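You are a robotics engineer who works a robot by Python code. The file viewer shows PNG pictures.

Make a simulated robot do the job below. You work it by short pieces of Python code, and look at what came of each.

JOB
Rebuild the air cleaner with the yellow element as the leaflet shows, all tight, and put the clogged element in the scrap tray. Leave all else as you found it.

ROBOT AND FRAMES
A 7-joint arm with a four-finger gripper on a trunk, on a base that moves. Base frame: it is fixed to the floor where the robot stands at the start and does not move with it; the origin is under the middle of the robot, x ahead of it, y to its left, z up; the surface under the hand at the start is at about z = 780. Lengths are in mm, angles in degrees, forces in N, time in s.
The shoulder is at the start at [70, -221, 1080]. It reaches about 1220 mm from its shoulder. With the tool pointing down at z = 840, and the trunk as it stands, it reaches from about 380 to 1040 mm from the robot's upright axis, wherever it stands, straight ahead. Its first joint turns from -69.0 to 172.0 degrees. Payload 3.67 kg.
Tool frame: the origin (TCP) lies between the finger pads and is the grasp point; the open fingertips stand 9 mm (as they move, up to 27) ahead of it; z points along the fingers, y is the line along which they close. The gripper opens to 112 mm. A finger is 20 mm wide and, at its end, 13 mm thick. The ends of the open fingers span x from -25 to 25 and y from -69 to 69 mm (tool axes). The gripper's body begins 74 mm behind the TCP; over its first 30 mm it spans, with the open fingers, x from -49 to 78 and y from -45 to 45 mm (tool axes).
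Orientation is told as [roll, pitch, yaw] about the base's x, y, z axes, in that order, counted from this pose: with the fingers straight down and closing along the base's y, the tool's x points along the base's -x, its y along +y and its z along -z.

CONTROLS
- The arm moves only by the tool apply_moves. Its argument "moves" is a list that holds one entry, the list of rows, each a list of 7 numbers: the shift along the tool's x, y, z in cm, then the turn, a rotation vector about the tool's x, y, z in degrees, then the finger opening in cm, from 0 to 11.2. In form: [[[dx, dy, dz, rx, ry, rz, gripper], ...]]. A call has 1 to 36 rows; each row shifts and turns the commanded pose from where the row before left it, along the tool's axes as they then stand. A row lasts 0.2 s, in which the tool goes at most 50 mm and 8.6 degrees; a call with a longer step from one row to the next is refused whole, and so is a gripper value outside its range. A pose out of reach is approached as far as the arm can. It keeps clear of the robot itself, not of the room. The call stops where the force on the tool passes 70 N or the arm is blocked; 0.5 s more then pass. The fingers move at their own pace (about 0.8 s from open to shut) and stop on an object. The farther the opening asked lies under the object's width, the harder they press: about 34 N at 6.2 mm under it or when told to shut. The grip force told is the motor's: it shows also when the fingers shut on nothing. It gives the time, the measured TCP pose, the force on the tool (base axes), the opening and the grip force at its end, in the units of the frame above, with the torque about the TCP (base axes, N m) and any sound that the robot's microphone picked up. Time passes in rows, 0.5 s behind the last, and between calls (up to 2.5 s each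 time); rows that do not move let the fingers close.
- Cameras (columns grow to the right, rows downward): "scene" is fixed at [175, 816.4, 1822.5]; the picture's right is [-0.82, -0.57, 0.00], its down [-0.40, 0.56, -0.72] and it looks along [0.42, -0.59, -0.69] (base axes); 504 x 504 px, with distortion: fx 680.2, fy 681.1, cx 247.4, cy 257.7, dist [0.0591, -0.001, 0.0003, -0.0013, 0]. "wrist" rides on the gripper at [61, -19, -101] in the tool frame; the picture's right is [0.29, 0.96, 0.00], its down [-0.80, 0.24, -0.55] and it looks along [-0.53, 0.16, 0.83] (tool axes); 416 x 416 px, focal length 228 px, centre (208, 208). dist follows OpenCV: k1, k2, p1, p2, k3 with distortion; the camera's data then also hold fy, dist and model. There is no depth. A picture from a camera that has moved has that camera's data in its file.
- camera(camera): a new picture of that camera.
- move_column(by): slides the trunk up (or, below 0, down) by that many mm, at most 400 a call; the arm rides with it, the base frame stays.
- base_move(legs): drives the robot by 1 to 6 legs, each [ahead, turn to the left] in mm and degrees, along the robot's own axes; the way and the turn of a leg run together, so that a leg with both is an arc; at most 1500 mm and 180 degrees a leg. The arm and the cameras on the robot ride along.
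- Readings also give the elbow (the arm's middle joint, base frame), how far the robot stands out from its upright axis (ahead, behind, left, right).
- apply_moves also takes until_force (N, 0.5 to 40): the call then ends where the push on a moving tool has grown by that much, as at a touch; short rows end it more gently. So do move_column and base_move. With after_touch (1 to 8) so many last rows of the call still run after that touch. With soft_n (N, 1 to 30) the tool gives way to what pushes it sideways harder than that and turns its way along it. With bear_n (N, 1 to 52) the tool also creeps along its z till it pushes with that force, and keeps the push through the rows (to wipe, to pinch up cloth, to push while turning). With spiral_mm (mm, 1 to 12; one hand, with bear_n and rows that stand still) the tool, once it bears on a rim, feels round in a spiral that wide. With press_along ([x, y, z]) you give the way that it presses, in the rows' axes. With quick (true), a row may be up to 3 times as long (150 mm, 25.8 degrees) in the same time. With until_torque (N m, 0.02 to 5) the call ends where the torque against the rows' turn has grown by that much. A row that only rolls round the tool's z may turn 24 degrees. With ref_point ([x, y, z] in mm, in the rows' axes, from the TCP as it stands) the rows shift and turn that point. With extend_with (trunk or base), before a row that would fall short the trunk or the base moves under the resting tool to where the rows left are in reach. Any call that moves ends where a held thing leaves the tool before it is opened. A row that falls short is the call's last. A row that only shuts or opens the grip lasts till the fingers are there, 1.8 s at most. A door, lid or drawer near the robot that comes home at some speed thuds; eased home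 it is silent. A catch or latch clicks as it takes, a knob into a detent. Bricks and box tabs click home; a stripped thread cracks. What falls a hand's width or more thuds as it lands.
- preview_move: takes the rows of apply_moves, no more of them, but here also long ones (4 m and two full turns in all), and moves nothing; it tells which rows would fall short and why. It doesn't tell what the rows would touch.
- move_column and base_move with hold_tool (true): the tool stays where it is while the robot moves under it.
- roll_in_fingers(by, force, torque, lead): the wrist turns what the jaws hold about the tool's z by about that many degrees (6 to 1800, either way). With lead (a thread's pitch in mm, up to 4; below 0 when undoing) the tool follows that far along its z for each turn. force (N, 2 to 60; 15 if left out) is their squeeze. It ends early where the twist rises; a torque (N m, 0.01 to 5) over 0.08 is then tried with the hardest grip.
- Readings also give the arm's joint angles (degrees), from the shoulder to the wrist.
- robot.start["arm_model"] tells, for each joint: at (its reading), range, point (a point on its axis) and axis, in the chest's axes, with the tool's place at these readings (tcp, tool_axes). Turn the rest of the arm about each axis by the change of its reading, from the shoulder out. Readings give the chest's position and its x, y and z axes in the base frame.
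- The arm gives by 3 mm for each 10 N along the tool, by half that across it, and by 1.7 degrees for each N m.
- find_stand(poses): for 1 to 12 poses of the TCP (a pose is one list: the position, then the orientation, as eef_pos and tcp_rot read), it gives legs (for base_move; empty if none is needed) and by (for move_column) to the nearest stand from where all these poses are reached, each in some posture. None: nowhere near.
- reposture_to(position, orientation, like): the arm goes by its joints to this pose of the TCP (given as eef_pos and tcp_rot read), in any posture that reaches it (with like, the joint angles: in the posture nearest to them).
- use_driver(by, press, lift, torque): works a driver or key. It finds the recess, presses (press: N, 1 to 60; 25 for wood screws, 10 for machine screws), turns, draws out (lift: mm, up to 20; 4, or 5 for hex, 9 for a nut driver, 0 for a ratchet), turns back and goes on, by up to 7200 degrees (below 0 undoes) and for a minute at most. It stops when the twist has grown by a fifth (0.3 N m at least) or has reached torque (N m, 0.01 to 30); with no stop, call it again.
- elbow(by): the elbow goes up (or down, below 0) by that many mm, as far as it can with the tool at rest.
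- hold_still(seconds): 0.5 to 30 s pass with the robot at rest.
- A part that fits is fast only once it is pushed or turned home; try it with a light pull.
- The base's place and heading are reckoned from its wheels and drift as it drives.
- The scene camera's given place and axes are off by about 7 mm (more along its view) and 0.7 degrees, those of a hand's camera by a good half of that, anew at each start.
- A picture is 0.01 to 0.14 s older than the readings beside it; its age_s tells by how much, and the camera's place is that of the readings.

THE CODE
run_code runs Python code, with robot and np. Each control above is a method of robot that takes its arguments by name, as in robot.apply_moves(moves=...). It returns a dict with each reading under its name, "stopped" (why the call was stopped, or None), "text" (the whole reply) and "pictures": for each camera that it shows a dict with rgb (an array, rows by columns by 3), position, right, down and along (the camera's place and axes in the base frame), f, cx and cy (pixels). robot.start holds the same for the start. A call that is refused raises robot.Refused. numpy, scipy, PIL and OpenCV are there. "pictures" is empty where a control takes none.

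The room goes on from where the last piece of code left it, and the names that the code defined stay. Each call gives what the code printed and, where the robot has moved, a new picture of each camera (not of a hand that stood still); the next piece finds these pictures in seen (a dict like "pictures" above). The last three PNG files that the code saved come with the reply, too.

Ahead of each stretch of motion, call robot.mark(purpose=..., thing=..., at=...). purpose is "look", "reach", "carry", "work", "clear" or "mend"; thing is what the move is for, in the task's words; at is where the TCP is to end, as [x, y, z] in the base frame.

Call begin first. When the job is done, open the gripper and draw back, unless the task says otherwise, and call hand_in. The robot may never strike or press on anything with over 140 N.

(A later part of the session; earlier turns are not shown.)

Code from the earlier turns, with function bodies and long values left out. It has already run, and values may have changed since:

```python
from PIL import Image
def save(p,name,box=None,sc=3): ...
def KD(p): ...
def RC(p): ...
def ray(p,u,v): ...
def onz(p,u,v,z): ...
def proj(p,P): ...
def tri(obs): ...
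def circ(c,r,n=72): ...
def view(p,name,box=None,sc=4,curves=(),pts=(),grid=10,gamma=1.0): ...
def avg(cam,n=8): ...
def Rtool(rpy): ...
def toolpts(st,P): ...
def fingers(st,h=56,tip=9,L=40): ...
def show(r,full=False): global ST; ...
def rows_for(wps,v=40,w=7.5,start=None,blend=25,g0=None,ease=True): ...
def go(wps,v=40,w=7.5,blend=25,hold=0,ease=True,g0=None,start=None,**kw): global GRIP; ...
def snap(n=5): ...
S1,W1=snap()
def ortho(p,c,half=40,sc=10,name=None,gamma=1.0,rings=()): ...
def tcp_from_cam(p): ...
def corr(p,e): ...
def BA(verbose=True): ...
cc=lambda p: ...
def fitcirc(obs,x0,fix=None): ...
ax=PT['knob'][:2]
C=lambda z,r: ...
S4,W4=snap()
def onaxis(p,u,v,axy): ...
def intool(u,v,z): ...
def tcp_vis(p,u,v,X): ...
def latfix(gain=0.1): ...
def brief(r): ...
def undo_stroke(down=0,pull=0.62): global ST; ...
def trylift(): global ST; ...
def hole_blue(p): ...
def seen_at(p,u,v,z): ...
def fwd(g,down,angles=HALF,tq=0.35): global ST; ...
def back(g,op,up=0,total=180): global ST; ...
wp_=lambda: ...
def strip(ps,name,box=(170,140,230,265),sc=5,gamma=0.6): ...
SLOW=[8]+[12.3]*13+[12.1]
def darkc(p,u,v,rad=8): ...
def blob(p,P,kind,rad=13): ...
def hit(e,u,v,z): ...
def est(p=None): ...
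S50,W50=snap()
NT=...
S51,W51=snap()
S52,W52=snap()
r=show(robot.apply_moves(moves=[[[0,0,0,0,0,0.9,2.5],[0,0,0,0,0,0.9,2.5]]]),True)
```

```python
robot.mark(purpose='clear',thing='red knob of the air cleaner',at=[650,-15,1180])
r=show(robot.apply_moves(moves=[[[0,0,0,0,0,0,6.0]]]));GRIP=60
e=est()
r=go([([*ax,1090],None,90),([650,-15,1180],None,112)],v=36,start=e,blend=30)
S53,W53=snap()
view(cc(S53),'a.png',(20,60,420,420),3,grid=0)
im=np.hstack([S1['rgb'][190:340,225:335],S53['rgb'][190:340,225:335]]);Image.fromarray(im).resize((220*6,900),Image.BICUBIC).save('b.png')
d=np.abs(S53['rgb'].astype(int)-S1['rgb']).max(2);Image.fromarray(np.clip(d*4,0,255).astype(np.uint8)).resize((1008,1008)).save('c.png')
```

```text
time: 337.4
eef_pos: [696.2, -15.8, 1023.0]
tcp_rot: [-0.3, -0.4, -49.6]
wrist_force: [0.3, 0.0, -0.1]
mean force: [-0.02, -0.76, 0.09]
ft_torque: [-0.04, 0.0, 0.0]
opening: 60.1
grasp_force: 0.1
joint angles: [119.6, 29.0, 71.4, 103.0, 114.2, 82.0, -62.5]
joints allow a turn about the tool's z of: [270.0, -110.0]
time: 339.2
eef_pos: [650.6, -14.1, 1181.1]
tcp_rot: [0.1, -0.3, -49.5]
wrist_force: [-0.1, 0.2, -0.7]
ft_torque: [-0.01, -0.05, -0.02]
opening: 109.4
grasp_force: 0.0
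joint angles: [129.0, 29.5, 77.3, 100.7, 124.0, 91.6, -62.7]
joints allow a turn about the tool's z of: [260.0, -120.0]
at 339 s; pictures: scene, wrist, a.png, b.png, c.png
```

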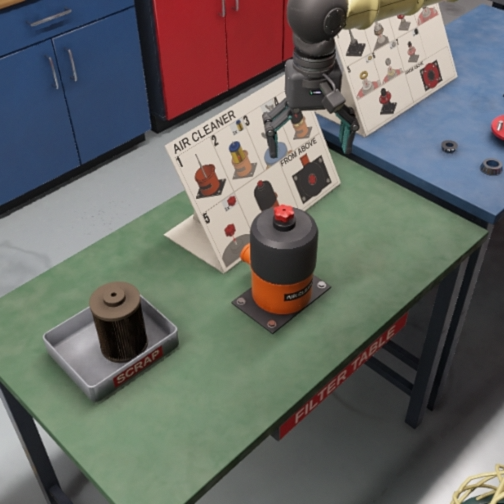

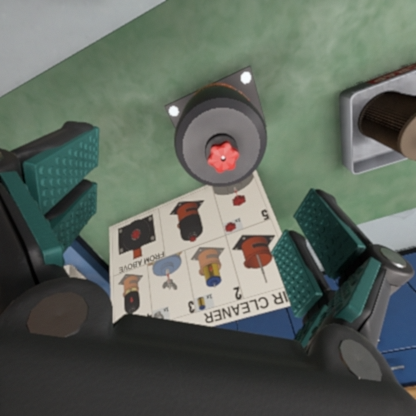

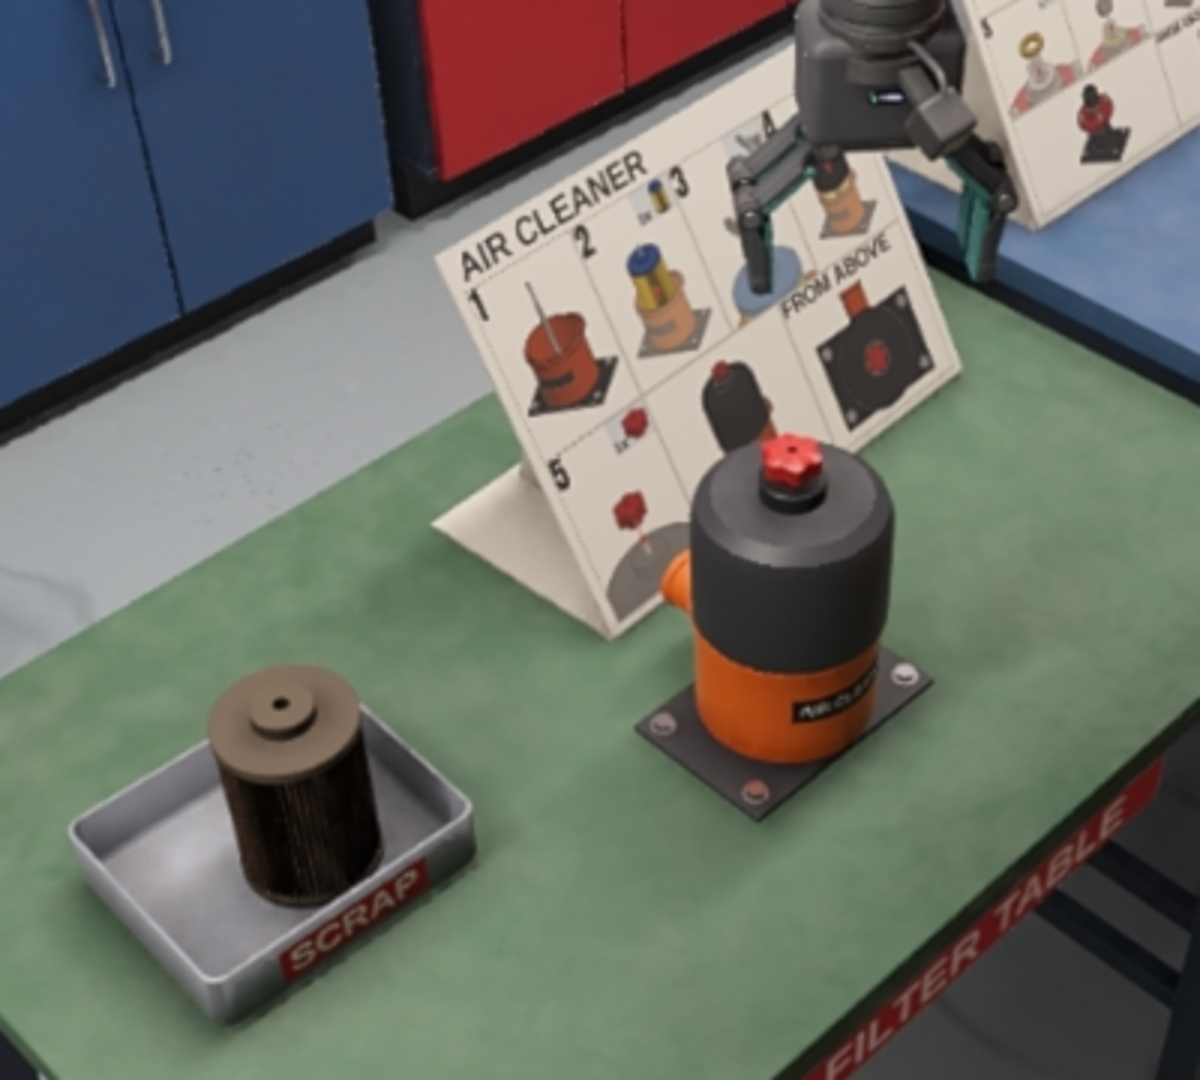

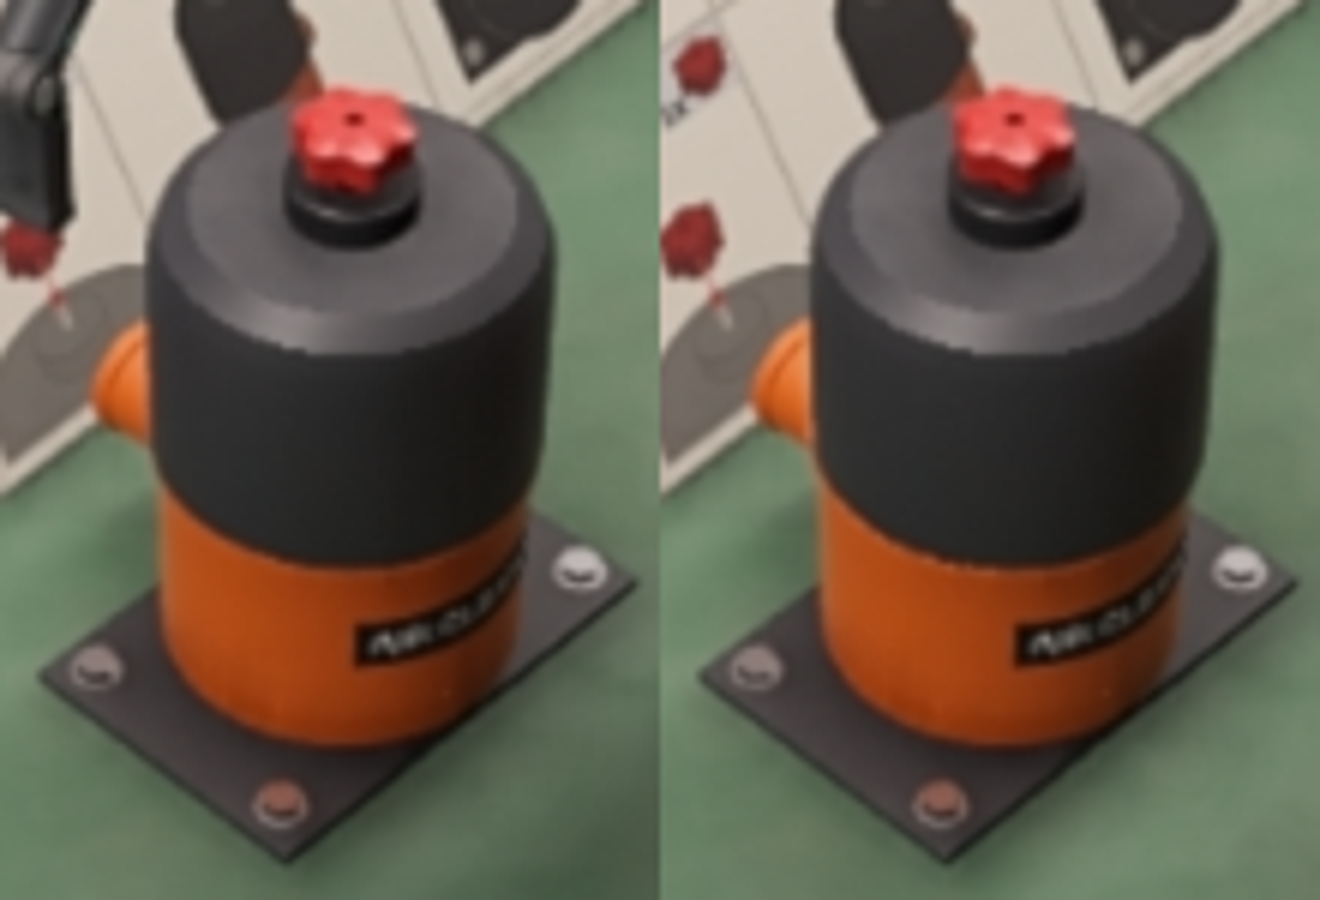

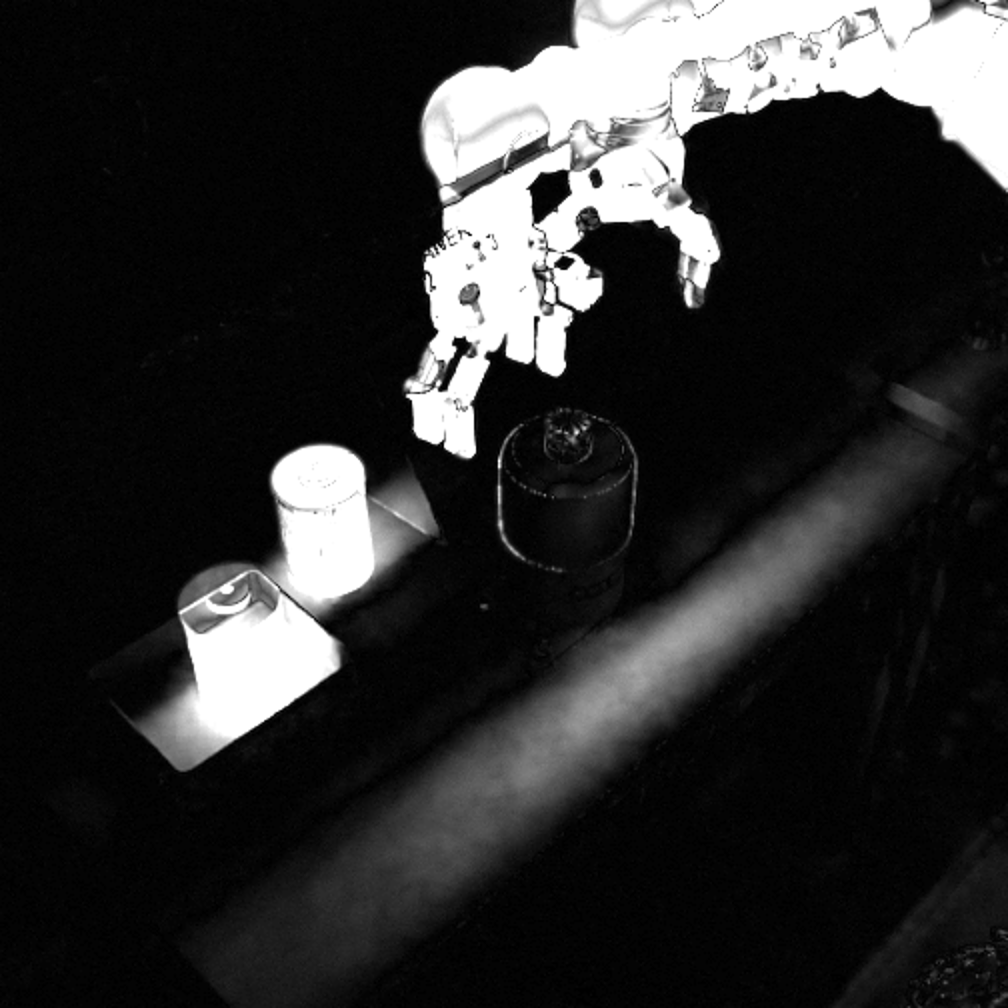

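Request:
hand_in()

```text
Handed in.
```

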